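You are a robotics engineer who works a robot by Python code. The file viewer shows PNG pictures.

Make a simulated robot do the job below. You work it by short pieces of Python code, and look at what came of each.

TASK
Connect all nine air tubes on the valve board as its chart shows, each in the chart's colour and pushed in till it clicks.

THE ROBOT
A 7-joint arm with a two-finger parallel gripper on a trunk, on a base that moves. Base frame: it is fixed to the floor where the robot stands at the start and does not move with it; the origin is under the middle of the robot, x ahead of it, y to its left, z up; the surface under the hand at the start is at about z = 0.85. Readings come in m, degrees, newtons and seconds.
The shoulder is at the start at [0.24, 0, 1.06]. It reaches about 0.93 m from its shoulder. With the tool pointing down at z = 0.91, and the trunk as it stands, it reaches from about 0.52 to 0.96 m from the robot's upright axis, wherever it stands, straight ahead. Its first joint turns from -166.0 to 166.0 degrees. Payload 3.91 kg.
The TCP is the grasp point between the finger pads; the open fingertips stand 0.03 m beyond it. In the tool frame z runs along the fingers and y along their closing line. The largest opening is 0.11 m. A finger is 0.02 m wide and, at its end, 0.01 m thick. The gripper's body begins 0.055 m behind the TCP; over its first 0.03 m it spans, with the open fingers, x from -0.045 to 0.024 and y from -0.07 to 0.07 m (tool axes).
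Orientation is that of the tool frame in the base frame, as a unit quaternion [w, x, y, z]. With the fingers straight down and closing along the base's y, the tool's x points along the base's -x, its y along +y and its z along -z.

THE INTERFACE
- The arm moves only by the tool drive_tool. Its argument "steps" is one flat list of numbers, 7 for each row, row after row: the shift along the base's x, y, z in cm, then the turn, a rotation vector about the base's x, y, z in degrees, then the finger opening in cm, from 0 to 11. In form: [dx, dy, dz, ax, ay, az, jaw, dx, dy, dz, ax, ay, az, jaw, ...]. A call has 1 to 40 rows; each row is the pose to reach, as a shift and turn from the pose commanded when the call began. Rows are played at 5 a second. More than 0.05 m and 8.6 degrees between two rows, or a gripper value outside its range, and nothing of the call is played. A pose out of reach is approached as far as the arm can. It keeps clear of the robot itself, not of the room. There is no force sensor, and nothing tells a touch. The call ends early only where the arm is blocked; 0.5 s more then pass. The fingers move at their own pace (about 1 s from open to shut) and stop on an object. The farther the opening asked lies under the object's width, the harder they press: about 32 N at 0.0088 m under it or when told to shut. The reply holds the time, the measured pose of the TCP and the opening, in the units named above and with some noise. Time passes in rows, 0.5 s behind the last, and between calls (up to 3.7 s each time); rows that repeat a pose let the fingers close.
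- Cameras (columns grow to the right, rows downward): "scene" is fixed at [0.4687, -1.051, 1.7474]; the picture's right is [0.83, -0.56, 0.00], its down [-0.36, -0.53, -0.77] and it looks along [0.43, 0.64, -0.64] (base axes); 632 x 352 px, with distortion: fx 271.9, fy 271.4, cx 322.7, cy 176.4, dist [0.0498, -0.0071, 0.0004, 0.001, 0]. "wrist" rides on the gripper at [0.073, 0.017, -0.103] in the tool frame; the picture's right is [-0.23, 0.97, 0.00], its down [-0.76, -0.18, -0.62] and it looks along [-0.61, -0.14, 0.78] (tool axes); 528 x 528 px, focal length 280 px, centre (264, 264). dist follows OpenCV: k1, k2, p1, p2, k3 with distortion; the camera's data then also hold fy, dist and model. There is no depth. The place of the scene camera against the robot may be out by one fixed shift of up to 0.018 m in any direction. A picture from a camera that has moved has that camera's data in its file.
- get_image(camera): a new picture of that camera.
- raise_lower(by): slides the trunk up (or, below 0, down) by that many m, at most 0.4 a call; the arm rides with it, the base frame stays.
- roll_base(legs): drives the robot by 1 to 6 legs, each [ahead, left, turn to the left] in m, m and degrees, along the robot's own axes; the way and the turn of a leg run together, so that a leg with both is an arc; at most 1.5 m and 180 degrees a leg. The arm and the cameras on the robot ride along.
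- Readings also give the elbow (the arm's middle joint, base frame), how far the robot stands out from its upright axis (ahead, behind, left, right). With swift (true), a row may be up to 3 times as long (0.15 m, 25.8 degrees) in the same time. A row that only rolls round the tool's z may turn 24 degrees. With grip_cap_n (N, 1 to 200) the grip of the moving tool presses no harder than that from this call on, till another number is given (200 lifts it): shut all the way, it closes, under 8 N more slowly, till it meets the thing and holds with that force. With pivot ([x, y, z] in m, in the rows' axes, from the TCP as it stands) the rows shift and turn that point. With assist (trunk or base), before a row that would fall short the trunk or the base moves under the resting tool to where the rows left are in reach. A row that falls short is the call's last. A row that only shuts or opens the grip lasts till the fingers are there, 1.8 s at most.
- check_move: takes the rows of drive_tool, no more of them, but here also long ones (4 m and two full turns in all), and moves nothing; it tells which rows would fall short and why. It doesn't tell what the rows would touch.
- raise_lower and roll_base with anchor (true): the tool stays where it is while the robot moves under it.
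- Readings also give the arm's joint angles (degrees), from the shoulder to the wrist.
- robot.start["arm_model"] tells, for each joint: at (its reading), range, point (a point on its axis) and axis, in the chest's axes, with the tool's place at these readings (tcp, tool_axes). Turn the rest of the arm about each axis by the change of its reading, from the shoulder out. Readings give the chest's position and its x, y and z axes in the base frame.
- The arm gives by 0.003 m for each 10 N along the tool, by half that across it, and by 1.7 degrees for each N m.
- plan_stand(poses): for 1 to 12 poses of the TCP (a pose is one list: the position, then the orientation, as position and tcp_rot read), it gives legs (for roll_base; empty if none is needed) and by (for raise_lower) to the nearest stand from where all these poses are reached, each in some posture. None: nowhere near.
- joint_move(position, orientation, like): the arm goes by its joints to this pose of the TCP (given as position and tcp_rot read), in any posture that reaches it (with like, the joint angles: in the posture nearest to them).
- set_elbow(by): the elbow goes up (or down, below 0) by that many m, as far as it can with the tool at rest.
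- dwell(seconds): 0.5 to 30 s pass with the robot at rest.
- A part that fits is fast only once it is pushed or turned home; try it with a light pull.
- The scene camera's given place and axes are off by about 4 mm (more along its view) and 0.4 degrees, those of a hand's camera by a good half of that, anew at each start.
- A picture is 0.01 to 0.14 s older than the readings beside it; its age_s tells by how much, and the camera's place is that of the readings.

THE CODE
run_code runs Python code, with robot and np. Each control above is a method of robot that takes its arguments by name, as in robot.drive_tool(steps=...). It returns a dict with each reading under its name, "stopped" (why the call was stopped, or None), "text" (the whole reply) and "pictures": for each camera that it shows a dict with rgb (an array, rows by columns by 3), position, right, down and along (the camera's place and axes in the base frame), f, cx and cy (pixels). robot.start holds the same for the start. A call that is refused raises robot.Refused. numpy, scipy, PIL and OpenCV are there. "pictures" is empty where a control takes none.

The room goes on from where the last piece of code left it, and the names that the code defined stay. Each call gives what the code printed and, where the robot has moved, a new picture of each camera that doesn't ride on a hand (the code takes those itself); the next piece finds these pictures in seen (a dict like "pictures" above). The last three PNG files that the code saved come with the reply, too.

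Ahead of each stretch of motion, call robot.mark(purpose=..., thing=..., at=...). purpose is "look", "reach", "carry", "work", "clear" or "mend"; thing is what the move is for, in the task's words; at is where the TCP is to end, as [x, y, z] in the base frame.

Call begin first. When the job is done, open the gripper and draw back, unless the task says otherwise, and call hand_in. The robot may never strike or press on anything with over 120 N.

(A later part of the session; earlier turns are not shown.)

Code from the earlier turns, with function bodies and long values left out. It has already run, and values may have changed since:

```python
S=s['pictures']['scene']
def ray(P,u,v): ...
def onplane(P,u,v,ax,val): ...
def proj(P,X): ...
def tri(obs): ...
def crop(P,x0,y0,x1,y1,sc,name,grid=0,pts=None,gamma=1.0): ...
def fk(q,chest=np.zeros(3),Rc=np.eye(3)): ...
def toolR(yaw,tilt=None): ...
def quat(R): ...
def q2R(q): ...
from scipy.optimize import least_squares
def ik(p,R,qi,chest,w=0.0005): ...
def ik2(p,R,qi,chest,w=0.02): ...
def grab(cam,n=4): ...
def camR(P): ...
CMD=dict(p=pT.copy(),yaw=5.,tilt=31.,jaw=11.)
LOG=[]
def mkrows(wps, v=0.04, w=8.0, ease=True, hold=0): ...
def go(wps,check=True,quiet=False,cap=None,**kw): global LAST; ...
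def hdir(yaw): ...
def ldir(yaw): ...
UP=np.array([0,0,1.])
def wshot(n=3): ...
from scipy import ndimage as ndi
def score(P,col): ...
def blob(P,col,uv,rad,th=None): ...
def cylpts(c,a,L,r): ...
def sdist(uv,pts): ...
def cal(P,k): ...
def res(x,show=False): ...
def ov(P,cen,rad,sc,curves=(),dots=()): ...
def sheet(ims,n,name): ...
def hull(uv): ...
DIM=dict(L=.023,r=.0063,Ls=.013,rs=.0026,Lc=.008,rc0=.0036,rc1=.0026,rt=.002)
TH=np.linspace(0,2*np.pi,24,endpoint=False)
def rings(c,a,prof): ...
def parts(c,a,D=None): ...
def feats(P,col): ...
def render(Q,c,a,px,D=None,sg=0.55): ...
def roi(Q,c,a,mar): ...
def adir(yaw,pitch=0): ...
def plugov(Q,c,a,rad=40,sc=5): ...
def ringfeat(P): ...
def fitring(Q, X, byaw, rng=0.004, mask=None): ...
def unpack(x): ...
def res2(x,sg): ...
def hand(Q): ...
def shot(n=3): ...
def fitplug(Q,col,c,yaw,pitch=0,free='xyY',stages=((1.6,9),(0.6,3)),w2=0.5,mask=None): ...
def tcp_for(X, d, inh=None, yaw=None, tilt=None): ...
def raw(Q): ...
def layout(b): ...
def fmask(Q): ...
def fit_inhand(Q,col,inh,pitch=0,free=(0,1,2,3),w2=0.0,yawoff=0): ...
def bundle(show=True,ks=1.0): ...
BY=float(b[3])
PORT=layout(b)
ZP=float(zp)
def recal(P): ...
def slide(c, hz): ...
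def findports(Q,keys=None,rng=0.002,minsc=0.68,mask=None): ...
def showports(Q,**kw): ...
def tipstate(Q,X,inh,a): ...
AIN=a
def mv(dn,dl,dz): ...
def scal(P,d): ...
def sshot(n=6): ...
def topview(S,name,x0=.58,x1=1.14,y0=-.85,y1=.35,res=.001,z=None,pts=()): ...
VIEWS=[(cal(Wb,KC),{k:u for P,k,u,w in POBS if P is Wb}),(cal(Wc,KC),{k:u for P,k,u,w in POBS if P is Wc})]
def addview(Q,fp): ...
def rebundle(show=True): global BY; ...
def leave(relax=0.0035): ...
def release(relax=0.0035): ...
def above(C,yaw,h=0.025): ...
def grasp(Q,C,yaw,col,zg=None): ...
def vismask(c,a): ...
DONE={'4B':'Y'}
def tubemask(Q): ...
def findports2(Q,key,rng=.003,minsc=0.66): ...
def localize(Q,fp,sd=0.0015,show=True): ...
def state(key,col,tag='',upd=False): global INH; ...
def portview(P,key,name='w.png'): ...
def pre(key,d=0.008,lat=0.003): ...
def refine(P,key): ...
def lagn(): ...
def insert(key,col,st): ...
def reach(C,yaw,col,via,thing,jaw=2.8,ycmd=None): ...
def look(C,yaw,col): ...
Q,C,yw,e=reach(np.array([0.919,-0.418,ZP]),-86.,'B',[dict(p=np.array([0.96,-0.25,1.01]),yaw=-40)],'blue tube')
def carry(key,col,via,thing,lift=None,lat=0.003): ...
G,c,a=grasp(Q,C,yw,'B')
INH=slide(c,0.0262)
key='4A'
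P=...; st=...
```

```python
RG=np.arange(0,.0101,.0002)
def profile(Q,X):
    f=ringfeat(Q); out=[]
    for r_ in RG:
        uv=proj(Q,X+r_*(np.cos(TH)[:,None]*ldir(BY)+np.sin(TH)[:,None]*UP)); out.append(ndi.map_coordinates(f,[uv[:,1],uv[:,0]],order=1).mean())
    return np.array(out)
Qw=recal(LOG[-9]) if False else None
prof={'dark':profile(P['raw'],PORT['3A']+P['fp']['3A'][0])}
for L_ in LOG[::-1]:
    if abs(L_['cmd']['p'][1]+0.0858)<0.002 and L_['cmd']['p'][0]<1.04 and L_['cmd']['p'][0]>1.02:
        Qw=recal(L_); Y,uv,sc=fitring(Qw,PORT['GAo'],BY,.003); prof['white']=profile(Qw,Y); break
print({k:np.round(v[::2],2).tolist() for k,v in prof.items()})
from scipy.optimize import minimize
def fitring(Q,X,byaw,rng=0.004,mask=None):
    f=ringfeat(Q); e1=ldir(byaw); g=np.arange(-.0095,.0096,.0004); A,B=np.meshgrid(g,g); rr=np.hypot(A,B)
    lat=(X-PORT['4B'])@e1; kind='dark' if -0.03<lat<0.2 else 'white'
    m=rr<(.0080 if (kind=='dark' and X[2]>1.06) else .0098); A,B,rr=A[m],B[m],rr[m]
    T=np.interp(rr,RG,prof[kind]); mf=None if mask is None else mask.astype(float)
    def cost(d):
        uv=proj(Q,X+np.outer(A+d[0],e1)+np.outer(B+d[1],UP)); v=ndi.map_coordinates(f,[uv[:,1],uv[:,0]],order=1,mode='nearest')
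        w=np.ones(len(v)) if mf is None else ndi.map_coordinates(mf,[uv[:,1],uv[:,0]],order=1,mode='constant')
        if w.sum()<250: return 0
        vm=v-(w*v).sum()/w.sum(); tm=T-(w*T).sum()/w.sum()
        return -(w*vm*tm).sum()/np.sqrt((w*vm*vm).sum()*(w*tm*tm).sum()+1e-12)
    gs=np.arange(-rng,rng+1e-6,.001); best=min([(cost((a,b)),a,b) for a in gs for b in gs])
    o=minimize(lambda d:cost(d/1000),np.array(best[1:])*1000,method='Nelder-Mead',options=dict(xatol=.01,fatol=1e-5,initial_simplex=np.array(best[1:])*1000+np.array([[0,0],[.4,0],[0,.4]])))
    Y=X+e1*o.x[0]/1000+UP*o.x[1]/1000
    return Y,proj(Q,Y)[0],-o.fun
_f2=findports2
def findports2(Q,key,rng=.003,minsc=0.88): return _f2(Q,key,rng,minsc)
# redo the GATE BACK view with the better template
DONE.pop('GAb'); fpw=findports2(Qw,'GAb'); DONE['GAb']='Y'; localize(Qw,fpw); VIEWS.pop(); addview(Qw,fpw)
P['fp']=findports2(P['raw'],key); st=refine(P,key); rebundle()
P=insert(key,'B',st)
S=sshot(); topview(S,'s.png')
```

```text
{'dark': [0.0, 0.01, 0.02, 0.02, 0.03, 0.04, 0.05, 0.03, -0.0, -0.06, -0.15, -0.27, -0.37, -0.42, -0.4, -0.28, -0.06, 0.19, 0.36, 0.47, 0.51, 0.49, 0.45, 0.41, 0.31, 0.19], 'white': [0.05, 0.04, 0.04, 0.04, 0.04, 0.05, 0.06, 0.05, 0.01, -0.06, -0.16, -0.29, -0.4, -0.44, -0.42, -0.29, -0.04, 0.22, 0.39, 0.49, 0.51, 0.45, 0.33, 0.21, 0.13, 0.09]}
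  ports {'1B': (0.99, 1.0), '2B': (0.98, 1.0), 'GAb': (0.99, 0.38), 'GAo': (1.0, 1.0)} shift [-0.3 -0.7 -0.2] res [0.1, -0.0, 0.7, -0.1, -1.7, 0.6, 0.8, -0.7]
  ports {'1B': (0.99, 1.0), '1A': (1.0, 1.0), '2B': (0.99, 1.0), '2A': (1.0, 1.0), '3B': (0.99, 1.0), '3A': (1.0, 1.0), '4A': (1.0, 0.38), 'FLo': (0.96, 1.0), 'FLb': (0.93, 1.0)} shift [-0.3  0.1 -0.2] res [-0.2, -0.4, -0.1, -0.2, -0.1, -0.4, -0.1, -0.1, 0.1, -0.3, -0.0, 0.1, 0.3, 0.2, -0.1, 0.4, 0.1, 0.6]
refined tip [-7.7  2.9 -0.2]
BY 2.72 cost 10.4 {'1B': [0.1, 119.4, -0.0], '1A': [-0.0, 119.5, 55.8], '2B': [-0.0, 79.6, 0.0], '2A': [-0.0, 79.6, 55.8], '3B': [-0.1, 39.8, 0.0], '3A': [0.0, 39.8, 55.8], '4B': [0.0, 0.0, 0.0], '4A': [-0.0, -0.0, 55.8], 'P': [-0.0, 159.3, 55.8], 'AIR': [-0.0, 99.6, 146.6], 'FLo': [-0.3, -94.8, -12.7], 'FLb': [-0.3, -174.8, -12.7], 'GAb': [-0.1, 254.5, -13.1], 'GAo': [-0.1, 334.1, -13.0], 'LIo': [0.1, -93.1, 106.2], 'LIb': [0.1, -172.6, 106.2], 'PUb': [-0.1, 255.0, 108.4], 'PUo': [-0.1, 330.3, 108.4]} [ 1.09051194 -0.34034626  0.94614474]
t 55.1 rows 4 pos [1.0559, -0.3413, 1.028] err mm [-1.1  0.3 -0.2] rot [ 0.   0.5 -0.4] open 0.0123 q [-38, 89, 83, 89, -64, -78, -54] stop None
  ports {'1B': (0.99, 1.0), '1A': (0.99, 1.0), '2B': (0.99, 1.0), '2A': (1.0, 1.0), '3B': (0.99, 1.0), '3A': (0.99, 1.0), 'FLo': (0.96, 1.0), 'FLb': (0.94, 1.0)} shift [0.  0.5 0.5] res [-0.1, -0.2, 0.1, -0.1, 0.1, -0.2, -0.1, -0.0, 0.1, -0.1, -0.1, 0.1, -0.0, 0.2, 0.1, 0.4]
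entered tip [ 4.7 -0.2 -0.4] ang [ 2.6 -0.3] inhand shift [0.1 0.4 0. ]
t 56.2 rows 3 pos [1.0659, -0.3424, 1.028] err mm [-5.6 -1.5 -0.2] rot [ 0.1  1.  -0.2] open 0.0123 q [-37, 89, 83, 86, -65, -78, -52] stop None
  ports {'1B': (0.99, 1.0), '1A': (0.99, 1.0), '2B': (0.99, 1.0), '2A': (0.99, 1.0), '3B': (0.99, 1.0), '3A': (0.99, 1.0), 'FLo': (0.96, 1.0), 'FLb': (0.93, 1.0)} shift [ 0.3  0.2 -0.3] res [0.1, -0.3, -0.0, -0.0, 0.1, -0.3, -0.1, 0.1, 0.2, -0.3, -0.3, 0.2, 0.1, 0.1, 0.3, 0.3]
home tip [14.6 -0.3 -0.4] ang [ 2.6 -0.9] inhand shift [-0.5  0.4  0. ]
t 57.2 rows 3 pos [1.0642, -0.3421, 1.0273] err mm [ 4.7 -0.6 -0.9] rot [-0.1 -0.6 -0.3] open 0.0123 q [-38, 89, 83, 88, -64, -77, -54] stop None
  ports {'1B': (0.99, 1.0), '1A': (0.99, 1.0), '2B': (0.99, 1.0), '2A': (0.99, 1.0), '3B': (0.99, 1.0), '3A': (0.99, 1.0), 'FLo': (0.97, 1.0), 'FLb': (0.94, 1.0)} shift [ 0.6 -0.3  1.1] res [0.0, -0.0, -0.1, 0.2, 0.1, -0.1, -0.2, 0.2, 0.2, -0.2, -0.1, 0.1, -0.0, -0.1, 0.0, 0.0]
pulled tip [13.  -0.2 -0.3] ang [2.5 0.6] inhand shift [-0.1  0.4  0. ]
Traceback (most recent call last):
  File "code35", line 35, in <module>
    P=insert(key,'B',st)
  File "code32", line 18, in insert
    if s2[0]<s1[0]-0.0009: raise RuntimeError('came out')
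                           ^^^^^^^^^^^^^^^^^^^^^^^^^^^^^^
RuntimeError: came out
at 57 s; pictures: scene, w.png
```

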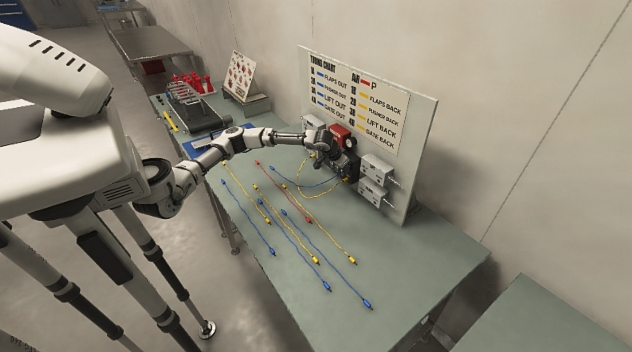

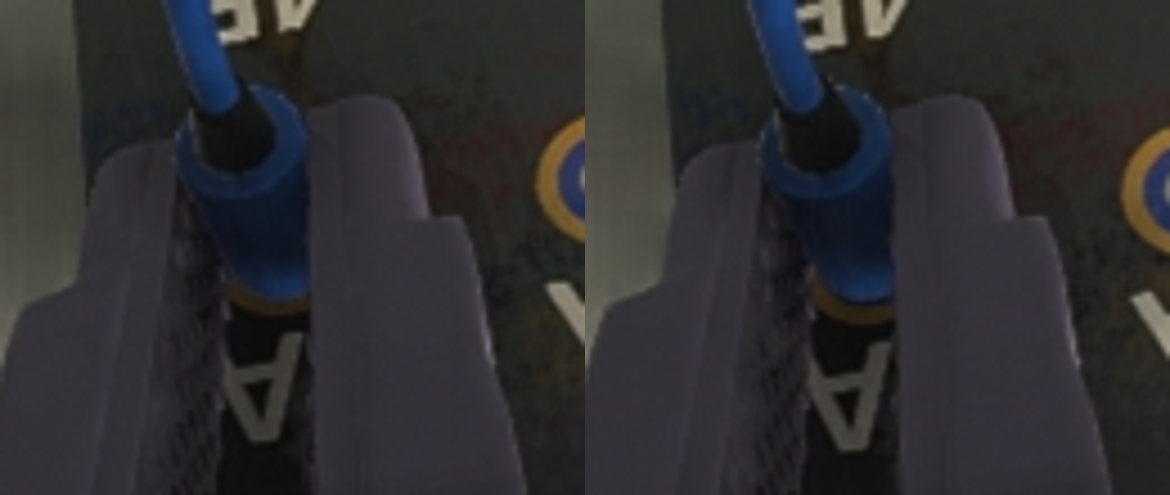

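```python
go(dict(p=mv(-0.002,0,0)))
P5,s=state(key,'B','pulled more')
crop(P5,200,170,330,280,6,'w.png')
```

```text
t 57.9 rows 1 pos [1.0586, -0.3414, 1.0276] err mm [ 1.1  0.2 -0.6] rot [ 0.  -0.2 -0.4] open 0.0123 q [-38, 89, 83, 89, -64, -78, -54] stop None
  ports {'1B': (0.99, 1.0), '1A': (0.99, 1.0), '2B': (0.99, 1.0), '2A': (0.99, 1.0), '3B': (0.99, 1.0), '3A': (0.99, 1.0), 'FLo': (0.96, 1.0), 'FLb': (0.94, 1.0)} shift [ 0.4 -1.  -0.6] res [-0.2, 0.3, -0.1, 0.1, 0.1, 0.0, -0.1, -0.0, 0.3, -0.1, -0.0, -0.1, -0.0, -0.1, -0.2, -0.0]
pulled more tip [ 9.2 -0.2 -0.3] ang [2.6 0.1] inhand shift [ 0.3  0.4 -0. ]
at 58 s; pictures: scene, w.png
```

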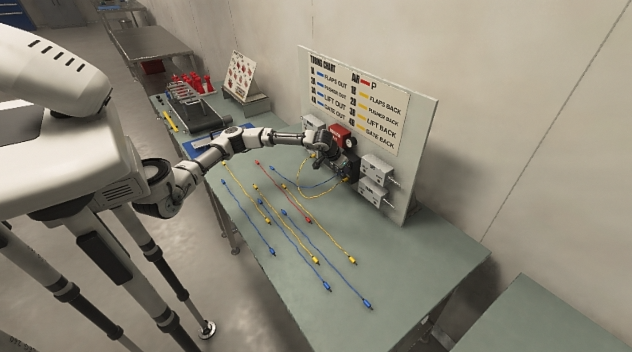

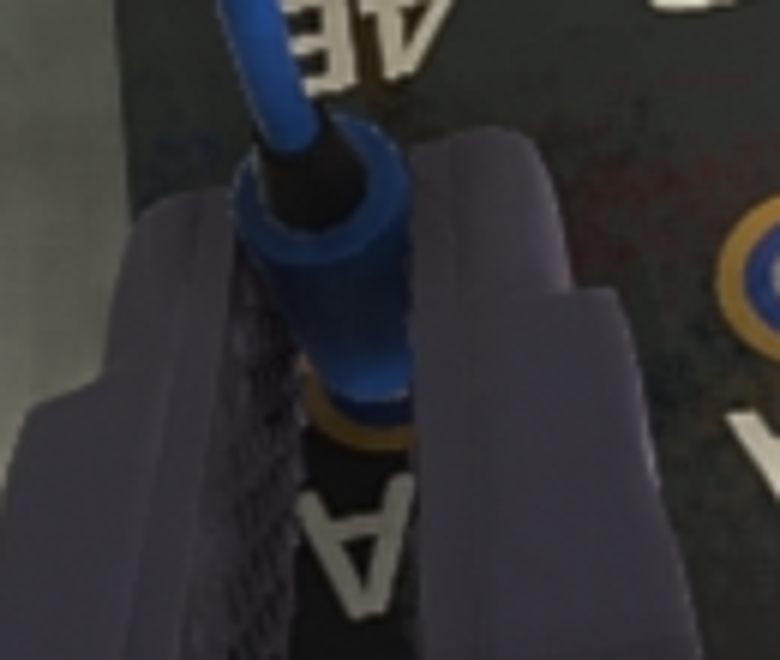

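```python
def seatfit(Q,key,col,mask=None,w2=0.0,free=(0,)):
    f1,f2=feats(Q,col); n=hdir(BY); B_=np.array([n,ldir(BY),UP])[list(free)]
    c0=PORT[key]-n*(DIM['L']/2+0.001); px=roi(Q,c0,n,4)
    m=vismask(INH,AIN) if mask is None else mask
    px=px[m[px[:,1],px[:,0]]]; pf=px.astype(float)
    a=Q['rgb'].astype(float)
    def f(d): return render(Q,c0+d@B_*0.001,n,pf)[0]-f1[px[:,1],px[:,0]]
    o=least_squares(f,np.zeros(len(free)),jac=lambda d:np.stack([(f(d+0.05*e)-f(d-0.05*e))/0.1 for e in np.eye(len(free))],1))
    return 1-o.x[0],c0+o.x@B_*0.001,o.x
ims=[]
for L_ in LOG[-5:]:
    Q=recal(L_); Pp=localize(Q,findports2(Q,'4A'),show=False)
    n=hdir(BY)
    ims.append(ov(Pp,proj(Pp,PORT['4B']-n*0.008)[0],30,9,[proj(Pp,rings(PORT['4B']-n*g,n,[(0,DIM['r']-.0003)])) for g in (0,)]+[proj(Pp,rings(PORT['4B'],n,[(0,.009)]))]+[proj(Pp,rings(PORT['4B']-n*DIM['L'],n,[(0,DIM['r']-.0003)]))]))
sheet([ims[0],ims[2]],2,'w.png')
```

```text
at 58 s; pictures: w.png
```

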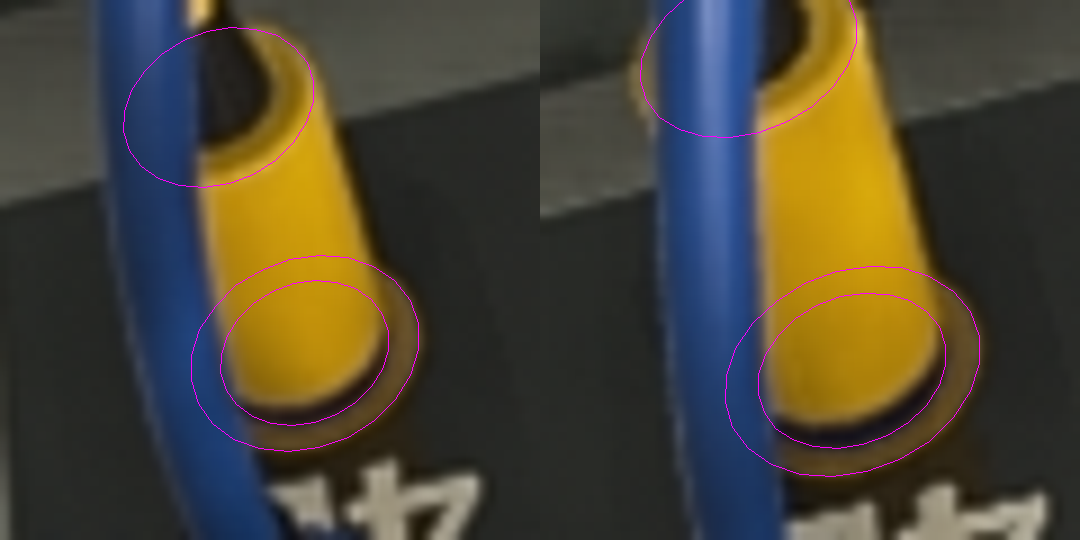

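```python
_loc=localize
def localize(Q,fp,sd=0.0015,show=False): return _loc(Q,fp,sd,show)
robot.mark(purpose='mend',thing='blue plug into port 4A',at=[float(x) for x in mv(0.005,0,0)])
go(dict(p=mv(-0.013,0,0)),v=0.006,ease=False)
P,s=state(key,'B','clear')
base=CMD['p']@hdir(BY)-s[0]
ims=[]
for D_ in (0.009,0.013,0.016,0.019,0.023):
    go(dict(p=mv(base+D_-CMD['p']@hdir(BY),0,0)),v=0.006,ease=False)
    P,s=state(key,'B',f'cmd {D_*1000:.0f}'); ims.append(crop(P,225,175,295,265,5,None))
sheet(ims,3,'w.png')
```

```text
t 58.9 rows 3 pos [1.0447, -0.3414, 1.0291] err mm [0.1 0.8 0.9] rot [-0.   0.1 -0.3] open 0.0123 q [-40, 89, 83, 92, -64, -79, -56] stop None
clear tip [-6.   1.  -0.2] ang [ 2.6 -0.2] inhand shift [-0.1  0.2 -0. ]
t 59.9 rows 3 pos [1.0593, -0.3418, 1.0277] err mm [-0.2 -0.3 -0.5] rot [ 0.   0.4 -0.4] open 0.0123 q [-38, 89, 83, 89, -64, -79, -54] stop None
cmd 9 tip [ 6.6 -0.2 -0.4] ang [ 2.5 -0.3] inhand shift [0.  0.4 0. ]
t 60.3 rows 1 pos [1.061, -0.3422, 1.0297] err mm [-2.5 -0.9  1.5] rot [ 0.1  0.6 -0.2] open 0.0123 q [-38, 89, 83, 88, -64, -79, -53] stop None
cmd 13 tip [ 9.7 -0.3 -0.4] ang [ 2.7 -0.6] inhand shift [ 0.4  0.4 -0. ]
t 60.9 rows 1 pos [1.0621, -0.3408, 1.0278] err mm [-4.4  0.4 -0.4] rot [ 0.1  0.8 -0.2] open 0.0123 q [-37, 89, 83, 87, -65, -79, -53] stop None
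cmd 16 tip [11.1 -0.2 -0.4] ang [ 2.7 -0.9] inhand shift [0.2 0.4 0. ]
t 61.5 rows 1 pos [1.0674, -0.3417, 1.0282] err mm [-2.1 -0.7 -0. ] rot [ 0.1  0.8 -0.2] open 0.0123 q [-37, 89, 83, 86, -65, -79, -52] stop None
cmd 19 tip [13.9 -0.2 -0.5] ang [ 2.6 -0.8] inhand shift [-0.4  0.4  0. ]
t 62.0 rows 1 pos [1.0667, -0.3405, 1.0276] err mm [-6.8  0.3 -0.6] rot [ 0.   1.1 -0.1] open 0.0123 q [-37, 89, 83, 85, -65, -78, -52] stop None
cmd 23 tip [14.5 -0.2 -0.5] ang [ 2.6 -1.1] inhand shift [-0.7  0.4 -0. ]
at 62 s; pictures: scene, w.png
```

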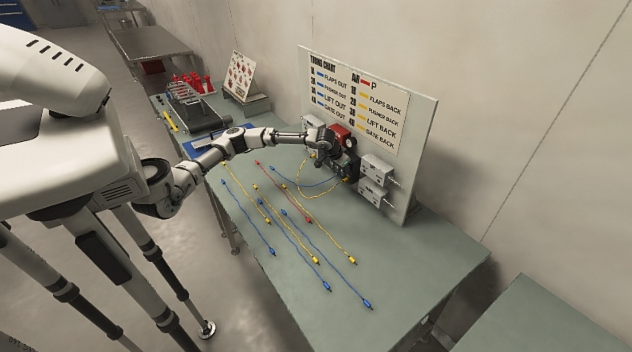

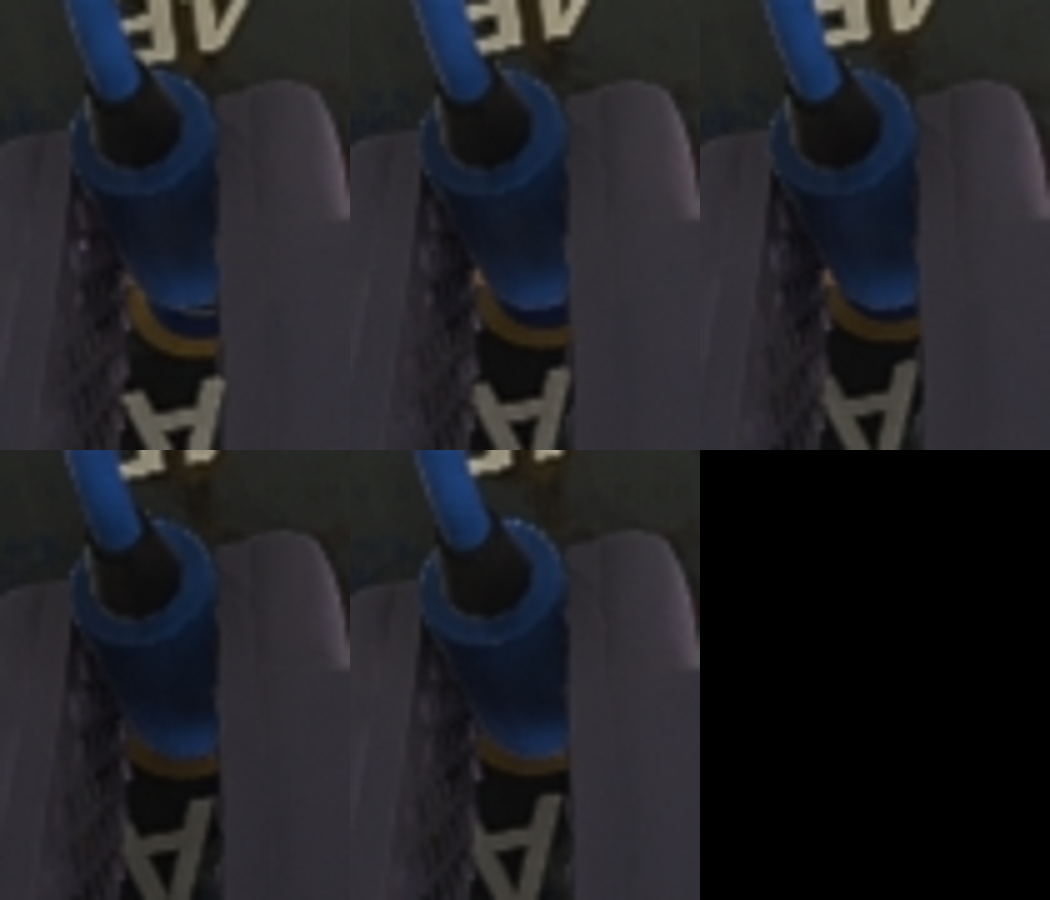

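```python
ims=[]
robot.mark(purpose='work',thing='blue plug into port 4A',at=[float(x) for x in LAST['position']])
for D_ in (0.026,0.012):
    go(dict(p=mv(base+D_-CMD['p']@hdir(BY),0,0)),v=0.006,ease=False)
    P,s=state(key,'B',f'cmd {D_*1000:.0f}'); ims.append(crop(P,225,175,295,265,6,None))
sheet(ims,2,'w.png')
```

```text
t 62.5 rows 1 pos [1.0668, -0.3405, 1.0278] err mm [-9.7  0.2 -0.4] rot [ 0.   1.6 -0.1] open 0.0123 q [-36, 89, 83, 85, -66, -78, -52] stop None
cmd 26 tip [14.7 -0.1 -0.8] ang [ 2.6 -1.7] inhand shift [-0.7  0.4 -0. ]
t 63.3 rows 3 pos [1.0669, -0.3424, 1.0276] err mm [ 4.4 -1.  -0.6] rot [ 0.1 -0.1 -0.2] open 0.0123 q [-38, 89, 83, 87, -64, -78, -53] stop None
cmd 12 tip [14.2 -0.4 -0.3] ang [2.6 0.1] inhand shift [-0.7  0.4  0. ]
at 63 s; pictures: scene, w.png
```

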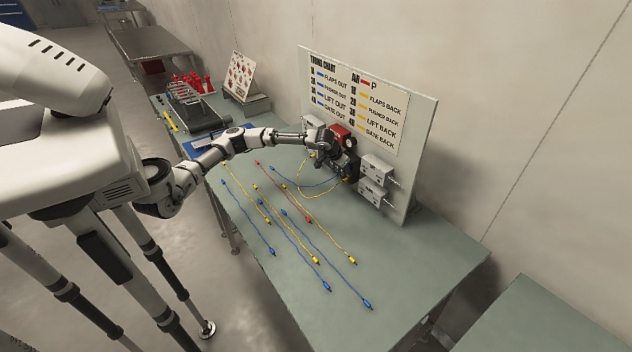

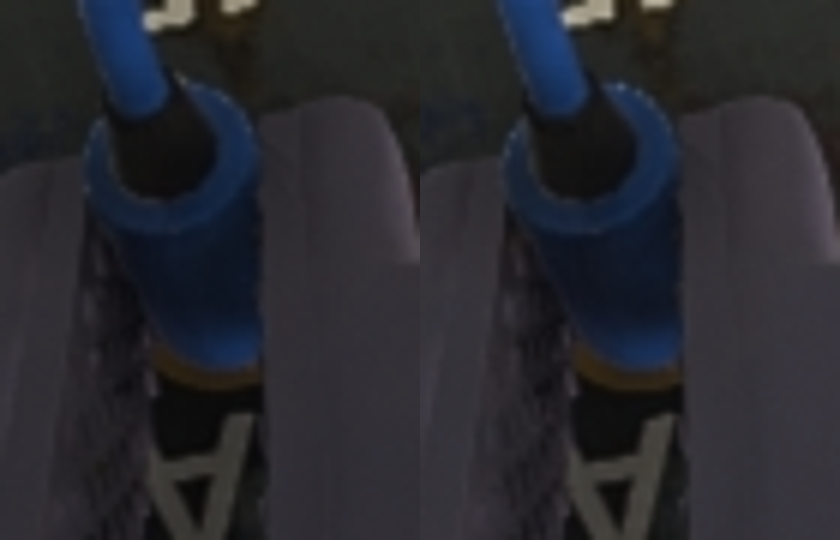

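```python
go(dict(p=mv(base+0.009-CMD['p']@hdir(BY),0,0)),v=0.006,ease=False)
P,s=state(key,'B','cmd 9'); crop(P,225,175,295,265,6,'w.png')
```

```text
t 63.9 rows 1 pos [1.0635, -0.341, 1.0278] err mm [ 4.   0.5 -0.4] rot [ 0.1 -0.5 -0.1] open 0.0123 q [-38, 89, 83, 88, -64, -78, -54] stop None
cmd 9 tip [13.  -0.2 -0.3] ang [2.5 0.6] inhand shift [-0.3  0.4  0. ]
at 64 s; pictures: scene, w.png
```

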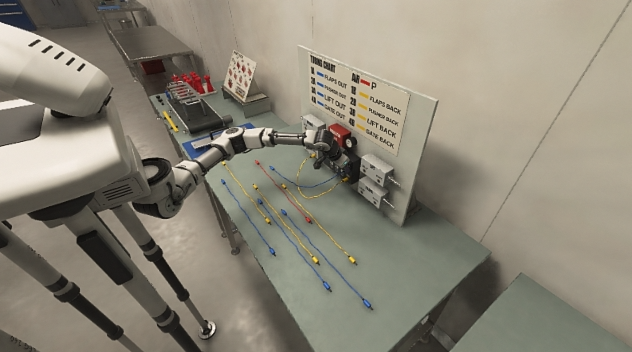

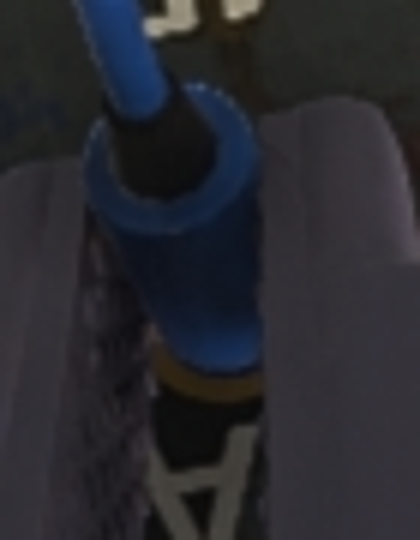

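```python
ims=[]
for D_ in (0.0135,0.0160):
    go(dict(p=mv(base+D_-CMD['p']@hdir(BY),0,0)),v=0.006,ease=False)
    P,s=state(key,'B',f'cmd {D_*1000:.1f}'); ims.append(crop(P,225,175,295,265,6,None))
sheet(ims,2,'w.png')
```

```text
t 64.3 rows 1 pos [1.0636, -0.341, 1.0282] err mm [-0.4  0.3 -0. ] rot [ 0.1  0.  -0.1] open 0.0123 q [-38, 89, 83, 88, -64, -78, -53] stop None
cmd 13.5 tip [12.5 -0.2 -0.5] ang [ 2.6 -0. ] inhand shift [-0.2  0.4  0. ]
t 64.7 rows 1 pos [1.0642, -0.3414, 1.0287] err mm [-2.3 -0.2  0.5] rot [-0.1  0.5 -0.4] open 0.0123 q [-37, 89, 83, 87, -64, -78, -53] stop None
cmd 16.0 tip [12.5 -0.2 -0.5] ang [ 2.7 -0.5] inhand shift [-0.2  0.4  0. ]
at 65 s; pictures: scene, w.png
```

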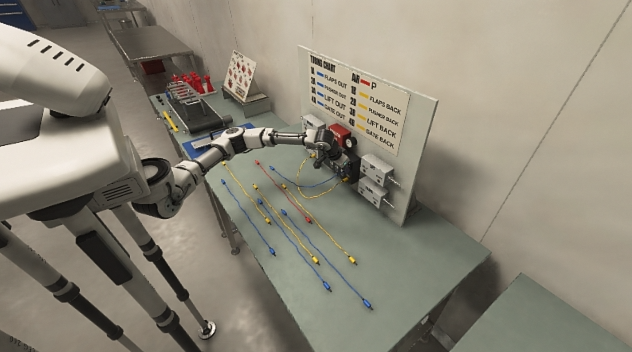

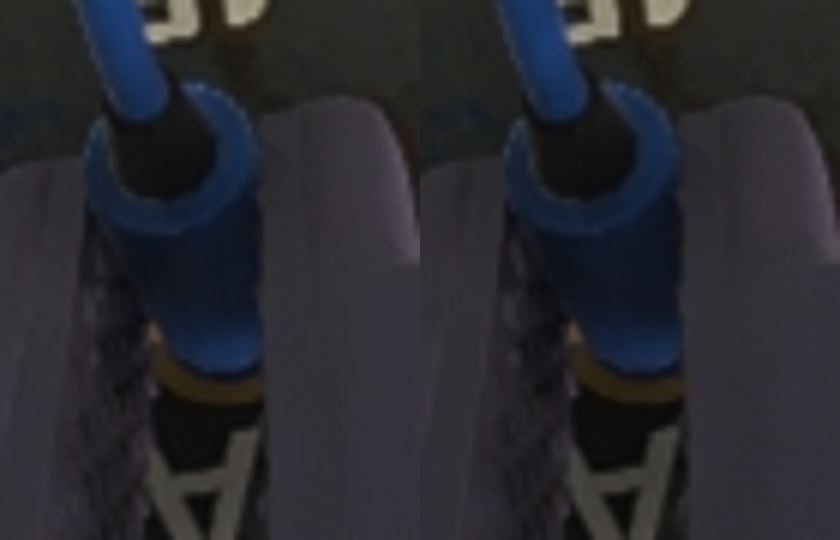

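```python
HZ=0.0262
def state(key,col,tag='',upd=False):
    global INH
    Q=shot(); x,c,a,e=fit_inhand(Q,col,INH,free=(0,1,2)); cs=slide(c,HZ); sh=toolR(0)@(cs-INH)
    if upd: INH=cs; sh=sh*0
    fp=findports2(Q,key); P=localize(Q,fp) if fp else Q; P['fp']=fp; P['raw']=Q
    st,an=tipstate(P,PORT[key],INH,AIN); st[0]+=sh[0]
    P['face']=(PORT[key]-P['hp'])@hdir(BY); P['pitch']=an[1]
    print(f'{tag} tip {np.round(st*1000,1)} ang {np.round(an,1)} inhand shift {np.round(sh*1000,1)} h {(toolR(0)@cs)[0]*1000:.1f} tcp-face {P["face"]*1000:.1f} ports {len(fp)}'); return P,st
robot.mark(purpose='mend',thing='blue plug into port 4A',at=[float(x) for x in LAST['position']])
go(dict(p=mv(-0.003,0,0),jaw=2.0),hold=1,ease=False)
go(dict(p=mv(-0.0045,0,0)),ease=False)
go(dict(jaw=0.))
INH=INH+toolR(0).T@np.array([0.004,0,0])
P,s=state(key,'B','regrasped',upd=True); ims=[crop(P,225,175,295,265,6,None)]
base=CMD['p']@hdir(BY)-s[0]
for D_ in (0.021,0.025):
    go(dict(p=mv(base+D_-CMD['p']@hdir(BY),0,0)),v=0.005,ease=False)
    P,s=state(key,'B',f'cmd {D_*1000:.1f}'); ims.append(crop(P,225,175,295,265,6,None))
sheet(ims,3,'w.png')
```

```text
t 65.4 rows 2 pos [1.0642, -0.3416, 1.0285] err mm [ 0.7 -0.3  0.3] rot [ 0.1 -0.1 -0.2] open 0.0203 q [-38, 89, 83, 88, -64, -78, -53] stop None
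t 66.0 rows 1 pos [1.0586, -0.3419, 1.0274] err mm [-0.4 -0.4 -0.8] rot [ 0.1 -0.2 -0.2] open 0.0203 q [-38, 89, 83, 89, -64, -78, -54] stop None
t 67.3 rows 1 pos [1.0586, -0.3422, 1.0273] err mm [-0.4 -0.7 -0.9] rot [ 0.1 -0.1 -0.3] open 0.0123 q [-38, 89, 83, 89, -64, -78, -54] stop None
regrasped tip [12.8  0.3 -0.3] ang [2.6 0.1] inhand shift [0. 0. 0.] h 18.7 tcp-face 31.7 ports 8
t 68.0 rows 2 pos [1.0624, -0.3422, 1.0285] err mm [-4.8 -1.1  0.3] rot [ 0.1  0.7 -0.3] open 0.0124 q [-38, 89, 83, 87, -65, -78, -53] stop None
cmd 21.0 tip [14.8  0.3 -0.5] ang [ 2.5 -0.7] inhand shift [-0.8  0.   0. ] h 17.9 tcp-face 28.5 ports 8
t 68.5 rows 1 pos [1.0627, -0.3423, 1.0287] err mm [-8.5 -1.4  0.5] rot [ 0.1  1.2 -0.3] open 0.0124 q [-37, 89, 83, 86, -66, -79, -53] stop None
cmd 25.0 tip [15.1  0.3 -0.7] ang [ 2.7 -1.3] inhand shift [-0.8 -0.1  0. ] h 17.9 tcp-face 28.0 ports 8
at 68 s; pictures: scene, w.png
```

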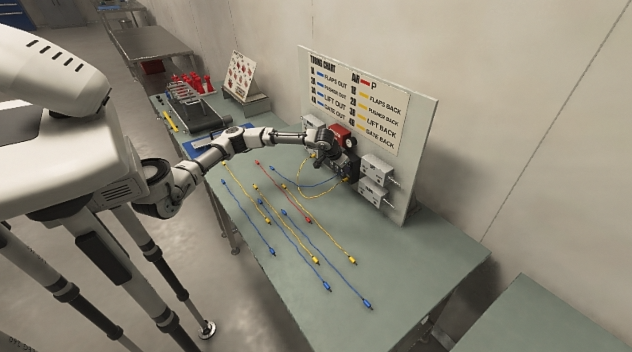

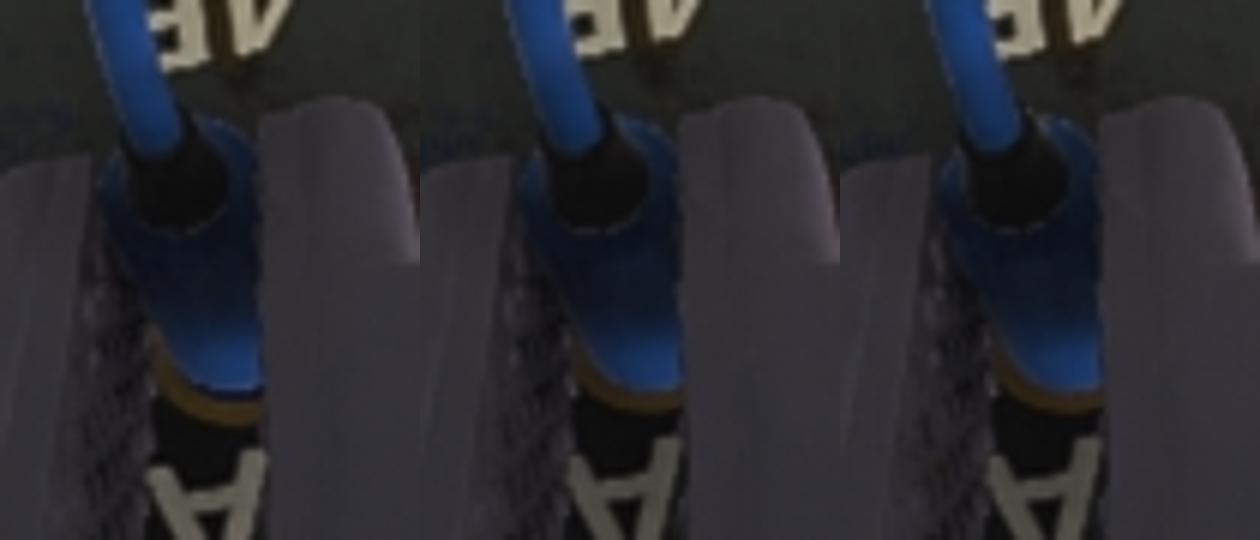

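```python
go(dict(p=mv(base+0.010-CMD['p']@hdir(BY),0,0)),v=0.006,ease=False,hold=1)
P,s=state(key,'B','cmd 10'); crop(P,225,175,295,265,6,'w.png')
```

```text
t 69.3 rows 4 pos [1.06, -0.342, 1.0287] err mm [ 3.8 -0.3  0.5] rot [-0.  -0.8 -0.5] open 0.0121 q [-39, 89, 83, 89, -63, -78, -54] stop None
cmd 10 tip [14.4  0.3  0. ] ang [2.4 0.8] inhand shift [-0.9 -0.1  0. ] h 17.8 tcp-face 29.5 ports 8
at 69 s; pictures: scene, w.png
```

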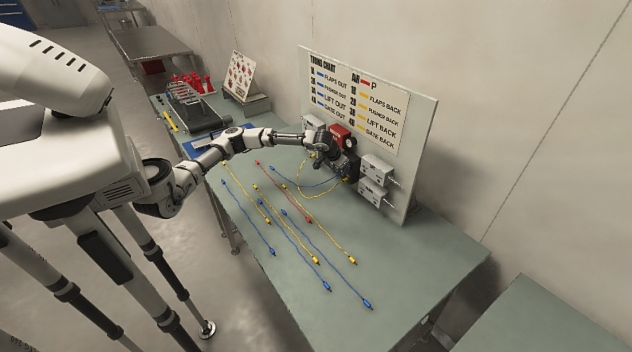

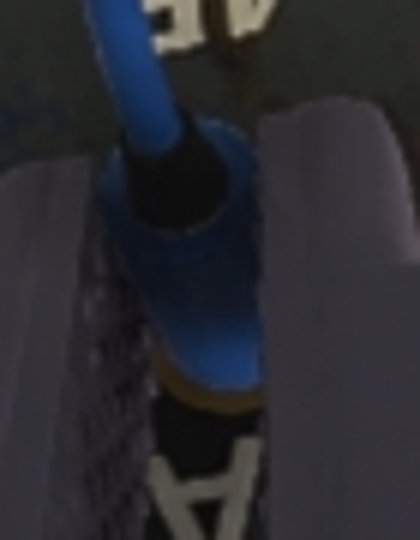

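```python
LAST=robot.dwell(seconds=0.5)
P,s=state(key,'B','still pulling'); print(lagn())
topview(sshot(),'s.png')
```

```text
still pulling tip [13.8  0.3 -0. ] ang [2.4 0.8] inhand shift [-0.7 -0.1 -0. ] h 18.0 tcp-face 30.3 ports 8
-0.0032903316646262274
at 70 s; pictures: scene, s.png
```

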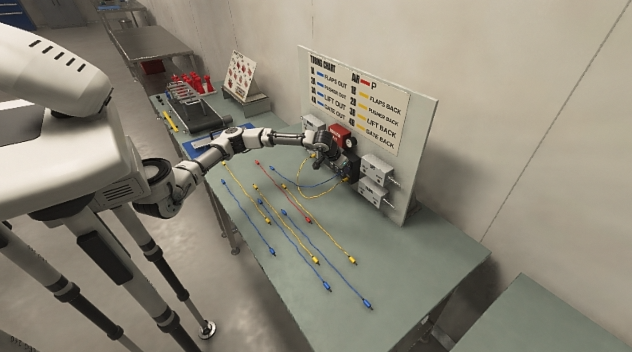

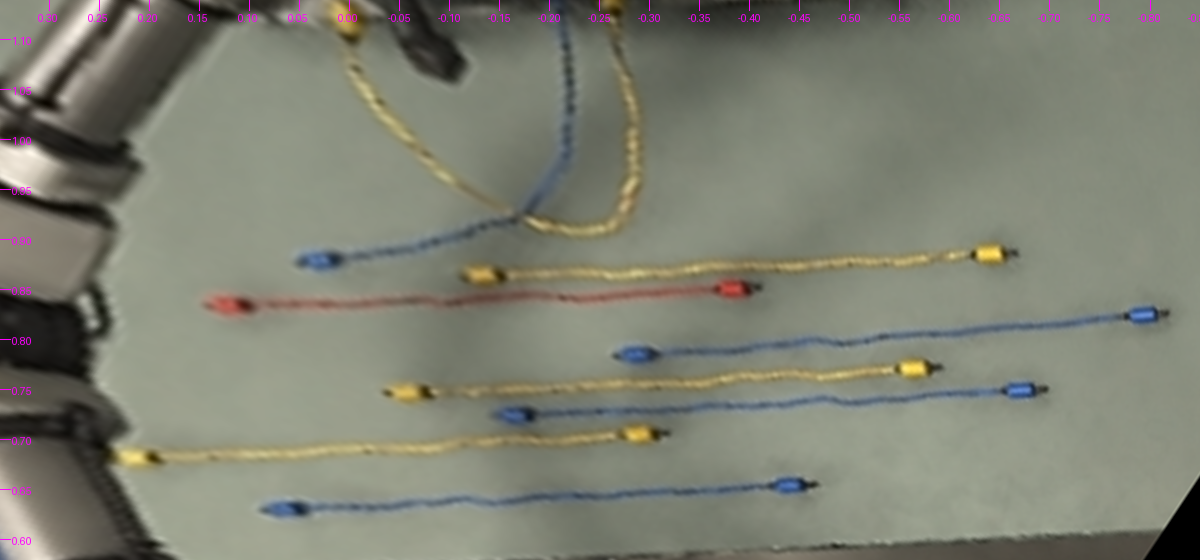

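```python
robot.mark(purpose='mend',thing='blue plug into port 4A',at=[float(x) for x in LAST['position']])
go(dict(p=mv(base-0.006-CMD['p']@hdir(BY),0,0)),v=0.006,ease=False)
P,s=state(key,'B','clear',upd=True); ims=[crop(P,225,175,295,265,6,None)]
base=CMD['p']@hdir(BY)-s[0]
go([dict(p=mv(0.003,0.0001-s[1],-0.0003-s[2])),dict(p=mv(0.026-s[0],0.0001-s[1],-0.0003-s[2]))],v=0.005,ease=False,hold=1)
P,s=state(key,'B','cmd 26'); ims.append(crop(P,225,175,295,265,6,None))
go(dict(p=mv(base+0.0098-CMD['p']@hdir(BY),0,0)),v=0.006,ease=False,hold=3)
P,s=state(key,'B','cmd 9.8'); ims.append(crop(P,225,175,295,265,6,None))
sheet(ims,3,'w.png')
```

```text
t 70.9 rows 3 pos [1.0416, -0.3412, 1.028] err mm [ 1.4  1.2 -0.2] rot [ 0.2 -0.2 -0.1] open 0.0121 q [-40, 89, 83, 93, -64, -79, -57] stop None
clear tip [-5.7  1.6  0.1] ang [2.7 0.2] inhand shift [-0. -0. -0.] h 18.2 tcp-face 49.8 ports 9
t 72.7 rows 8 pos [1.0621, -0.3433, 1.0285] err mm [-9.9 -0.9  0.7] rot [0.1 1.5 0.1] open 0.0122 q [-37, 89, 83, 86, -65, -79, -53] stop None
cmd 26 tip [14.7  0.  -0.7] ang [ 3.  -1.4] inhand shift [-0.6  0.2  0. ] h 17.7 tcp-face 28.1 ports 8
t 74.0 rows 6 pos [1.0595, -0.3413, 1.0278] err mm [ 3.7  1.9 -0. ] rot [-0.1 -0.8  0.1] open 0.0119 q [-39, 89, 83, 89, -63, -78, -55] stop None
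cmd 9.8 tip [13.2  0.1 -0. ] ang [2.8 0.8] inhand shift [-0.2  0.3  0. ] h 18.1 tcp-face 31.0 ports 8
at 74 s; pictures: scene, w.png
```

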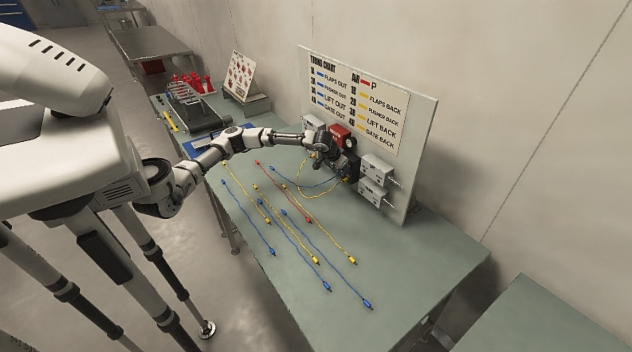

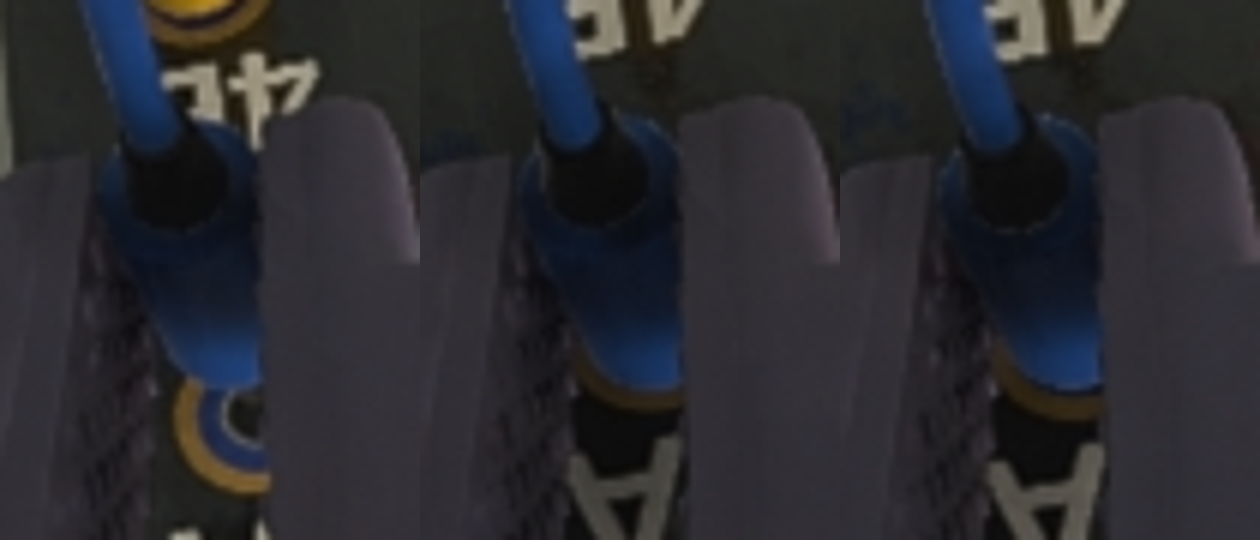

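```python
def cdepth(base,D_): return mv(base+D_-CMD['p']@hdir(BY),0,0)
go([dict(p=cdepth(base,-0.005)),dict(p=cdepth(base,0.024)+ldir(BY)*0.0005)],v=0.006,ease=False,hold=1)
Ph,s=state(key,'B','home'); ims=[crop(Ph,225,175,295,265,6,None)]
go(dict(p=cdepth(base,0.0128)),v=0.006,ease=False)
P,s=state(key,'B','light pull'); ims.append(crop(P,225,175,295,265,6,None))
sheet(ims,2,'w.png')
```

```text
t 76.1 rows 9 pos [1.062, -0.342, 1.0281] err mm [-7.9 -0.   0.3] rot [ 0.   1.2 -0. ] open 0.0122 q [-37, 90, 83, 86, -66, -78, -53] stop None
home tip [14.5  0.  -0.6] ang [ 2.8 -1.2] inhand shift [-1.   0.3  0. ] h 17.2 tcp-face 28.0 ports 8
t 76.9 rows 2 pos [1.0624, -0.3426, 1.028] err mm [ 3.6 -0.1  0.2] rot [-0.1 -0.5 -0. ] open 0.012 q [-38, 89, 83, 89, -64, -78, -54] stop None
light pull tip [14.5  0.1  0. ] ang [2.7 0.4] inhand shift [-0.9  0.2  0. ] h 17.3 tcp-face 28.8 ports 8
at 77 s; pictures: scene, w.png
```

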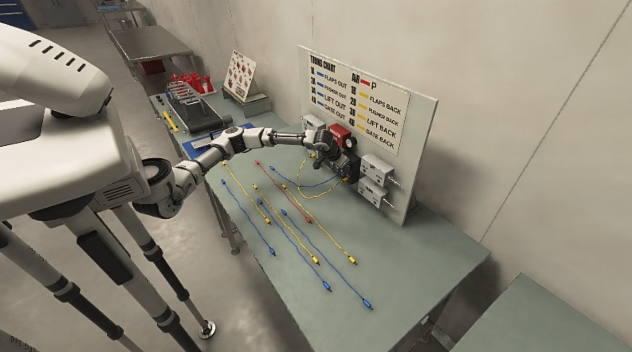

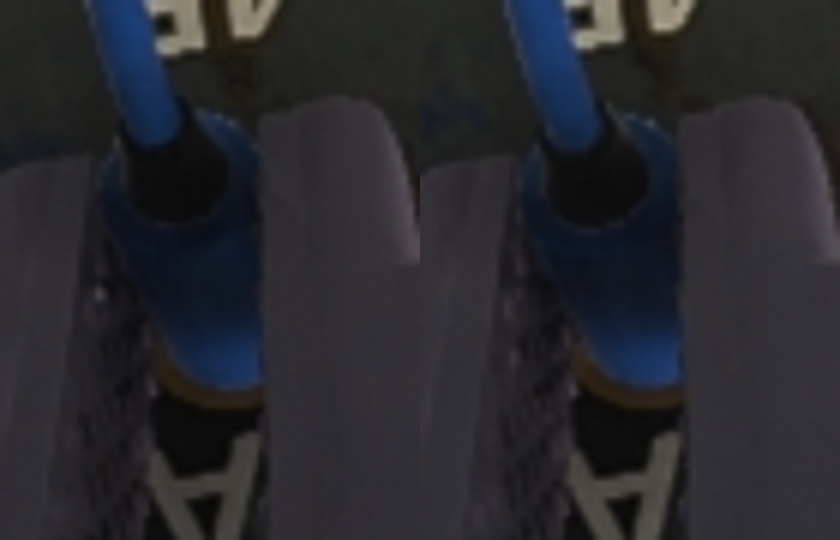

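```python
DONE['4A']='B'
release(0.0025)
robot.mark(purpose='mend',thing='yellow plug into port 4B',at=[float(x) for x in mv(0,0,-0.0558)])
go([dict(p=mv(-0.006,0,-0.02)),dict(p=mv(-0.0025,0,-0.0558))],v=0.015)
key='4B'; DONE.pop('4B')
Q=shot(); fp=findports2(Q,key); P=localize(Q,fp,show=True)
cplug=PORT[key]-hdir(BY)*(0.0258-0.012); loc=toolR(0)@P['hR'].T@(cplug-P['hp']); print(loc)
plugov(P,cplug,hdir(BY),90,5).save('w.png')
```

```text
t 79.1 rows 5 pos [1.0577, -0.3419, 0.9711] err mm [-1.1  0.6 -0.9] rot [ 0.1 -0.1 -0.1] open 0.023 q [-39, 86, 87, 89, -60, -75, -56] stop None
  ports {'1B': (0.99, 1.0), '2B': (0.99, 1.0), '3B': (0.99, 1.0), 'FLo': (0.98, 1.0), 'FLb': (0.96, 1.0)} shift [ 1.2  0.5 -0. ] res [0.1, 0.3, 0.0, 0.2, -0.0, -0.0, -0.0, -0.2, 0.2, -0.2]
[ 0.01790595 -0.00040831 -0.02606274]
at 79 s; pictures: scene, w.png
```

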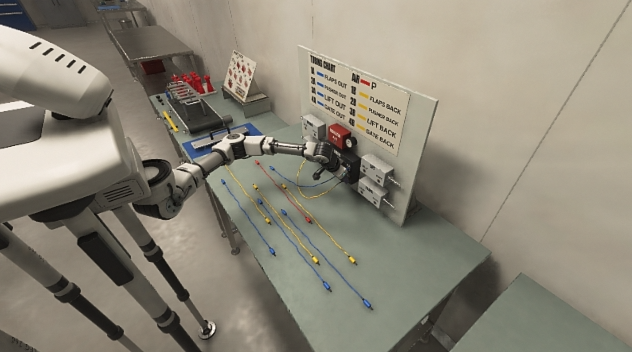

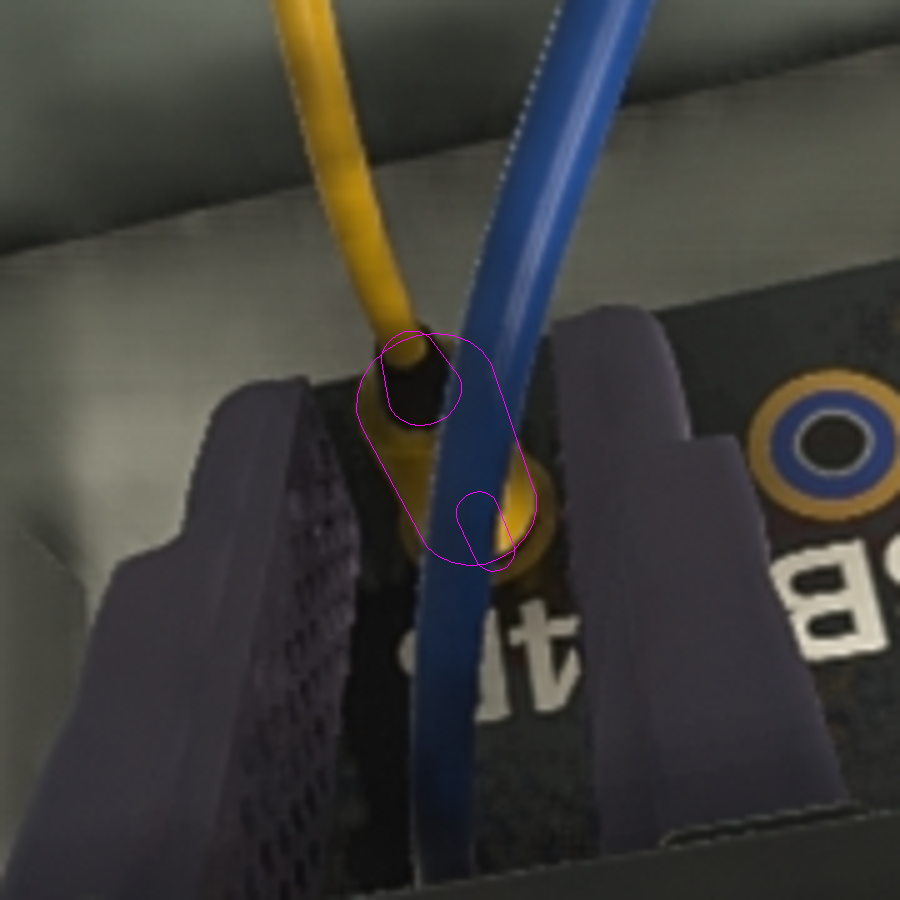

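```python
def hstate(key,tag):
    Q=shot(); fp=findports2(Q,key); fp.pop(key,None); P=localize(Q,fp); st,an=tipstate(P,PORT[key],INH,AIN); P['face']=(PORT[key]-P['hp'])@hdir(BY)
    print(f'{tag} tip {np.round(st*1000,1)} ang {np.round(an,1)} tcp-face {P["face"]*1000:.1f} ports {len(fp)}'); return P,st
def repress(key,col,loc):
    global INH
    INH=toolR(0).T@np.array([loc[0],0,-0.0262])
    go(dict(p=mv(0,loc[1],loc[2]+0.0262),jaw=0.))
    P0,s0=hstate(key,'held')
    go(dict(p=mv(0.0115,0,0)),v=0.005,ease=False,hold=1)
    P1,s1=hstate(key,'pressed')
    go(dict(p=mv(-0.0115+(s1[0]-s0[0])-0.0027,0,0)),v=0.006,ease=False)
    P2,s2=hstate(key,'light pull')
    sheet([crop(P,225,175,295,265,6,None) for P in (P0,P1,P2)],3,'w.png'); DONE[key]=col
repress('4B','Y',loc)
```

```text
t 79.9 rows 1 pos [1.0582, -0.3421, 0.9711] err mm [-0.6  0.8 -1.1] rot [ 0.1  0.  -0.1] open 0.0123 q [-38, 86, 87, 89, -60, -75, -56] stop None
held tip [12.2 -0.2 -0.4] ang [ 2.8 -0. ] tcp-face 31.5 ports 4
t 80.8 rows 4 pos [1.0616, -0.3425, 0.9727] err mm [-8.7 -0.1  0.5] rot [ 0.3  1.3 -0.1] open 0.0122 q [-37, 86, 87, 87, -61, -75, -54] stop None
pressed tip [14.9 -0.2 -0.9] ang [ 2.9 -1.3] tcp-face 28.2 ports 4
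t 81.5 rows 2 pos [1.0611, -0.3425, 0.9708] err mm [ 2.3  0.4 -1.4] rot [ 0.2 -0.2 -0.1] open 0.0122 q [-38, 86, 88, 89, -60, -74, -56] stop None
light pull tip [14.9 -0.1 -0.5] ang [2.7 0.3] tcp-face 28.9 ports 4
at 81 s; pictures: scene, w.png
```

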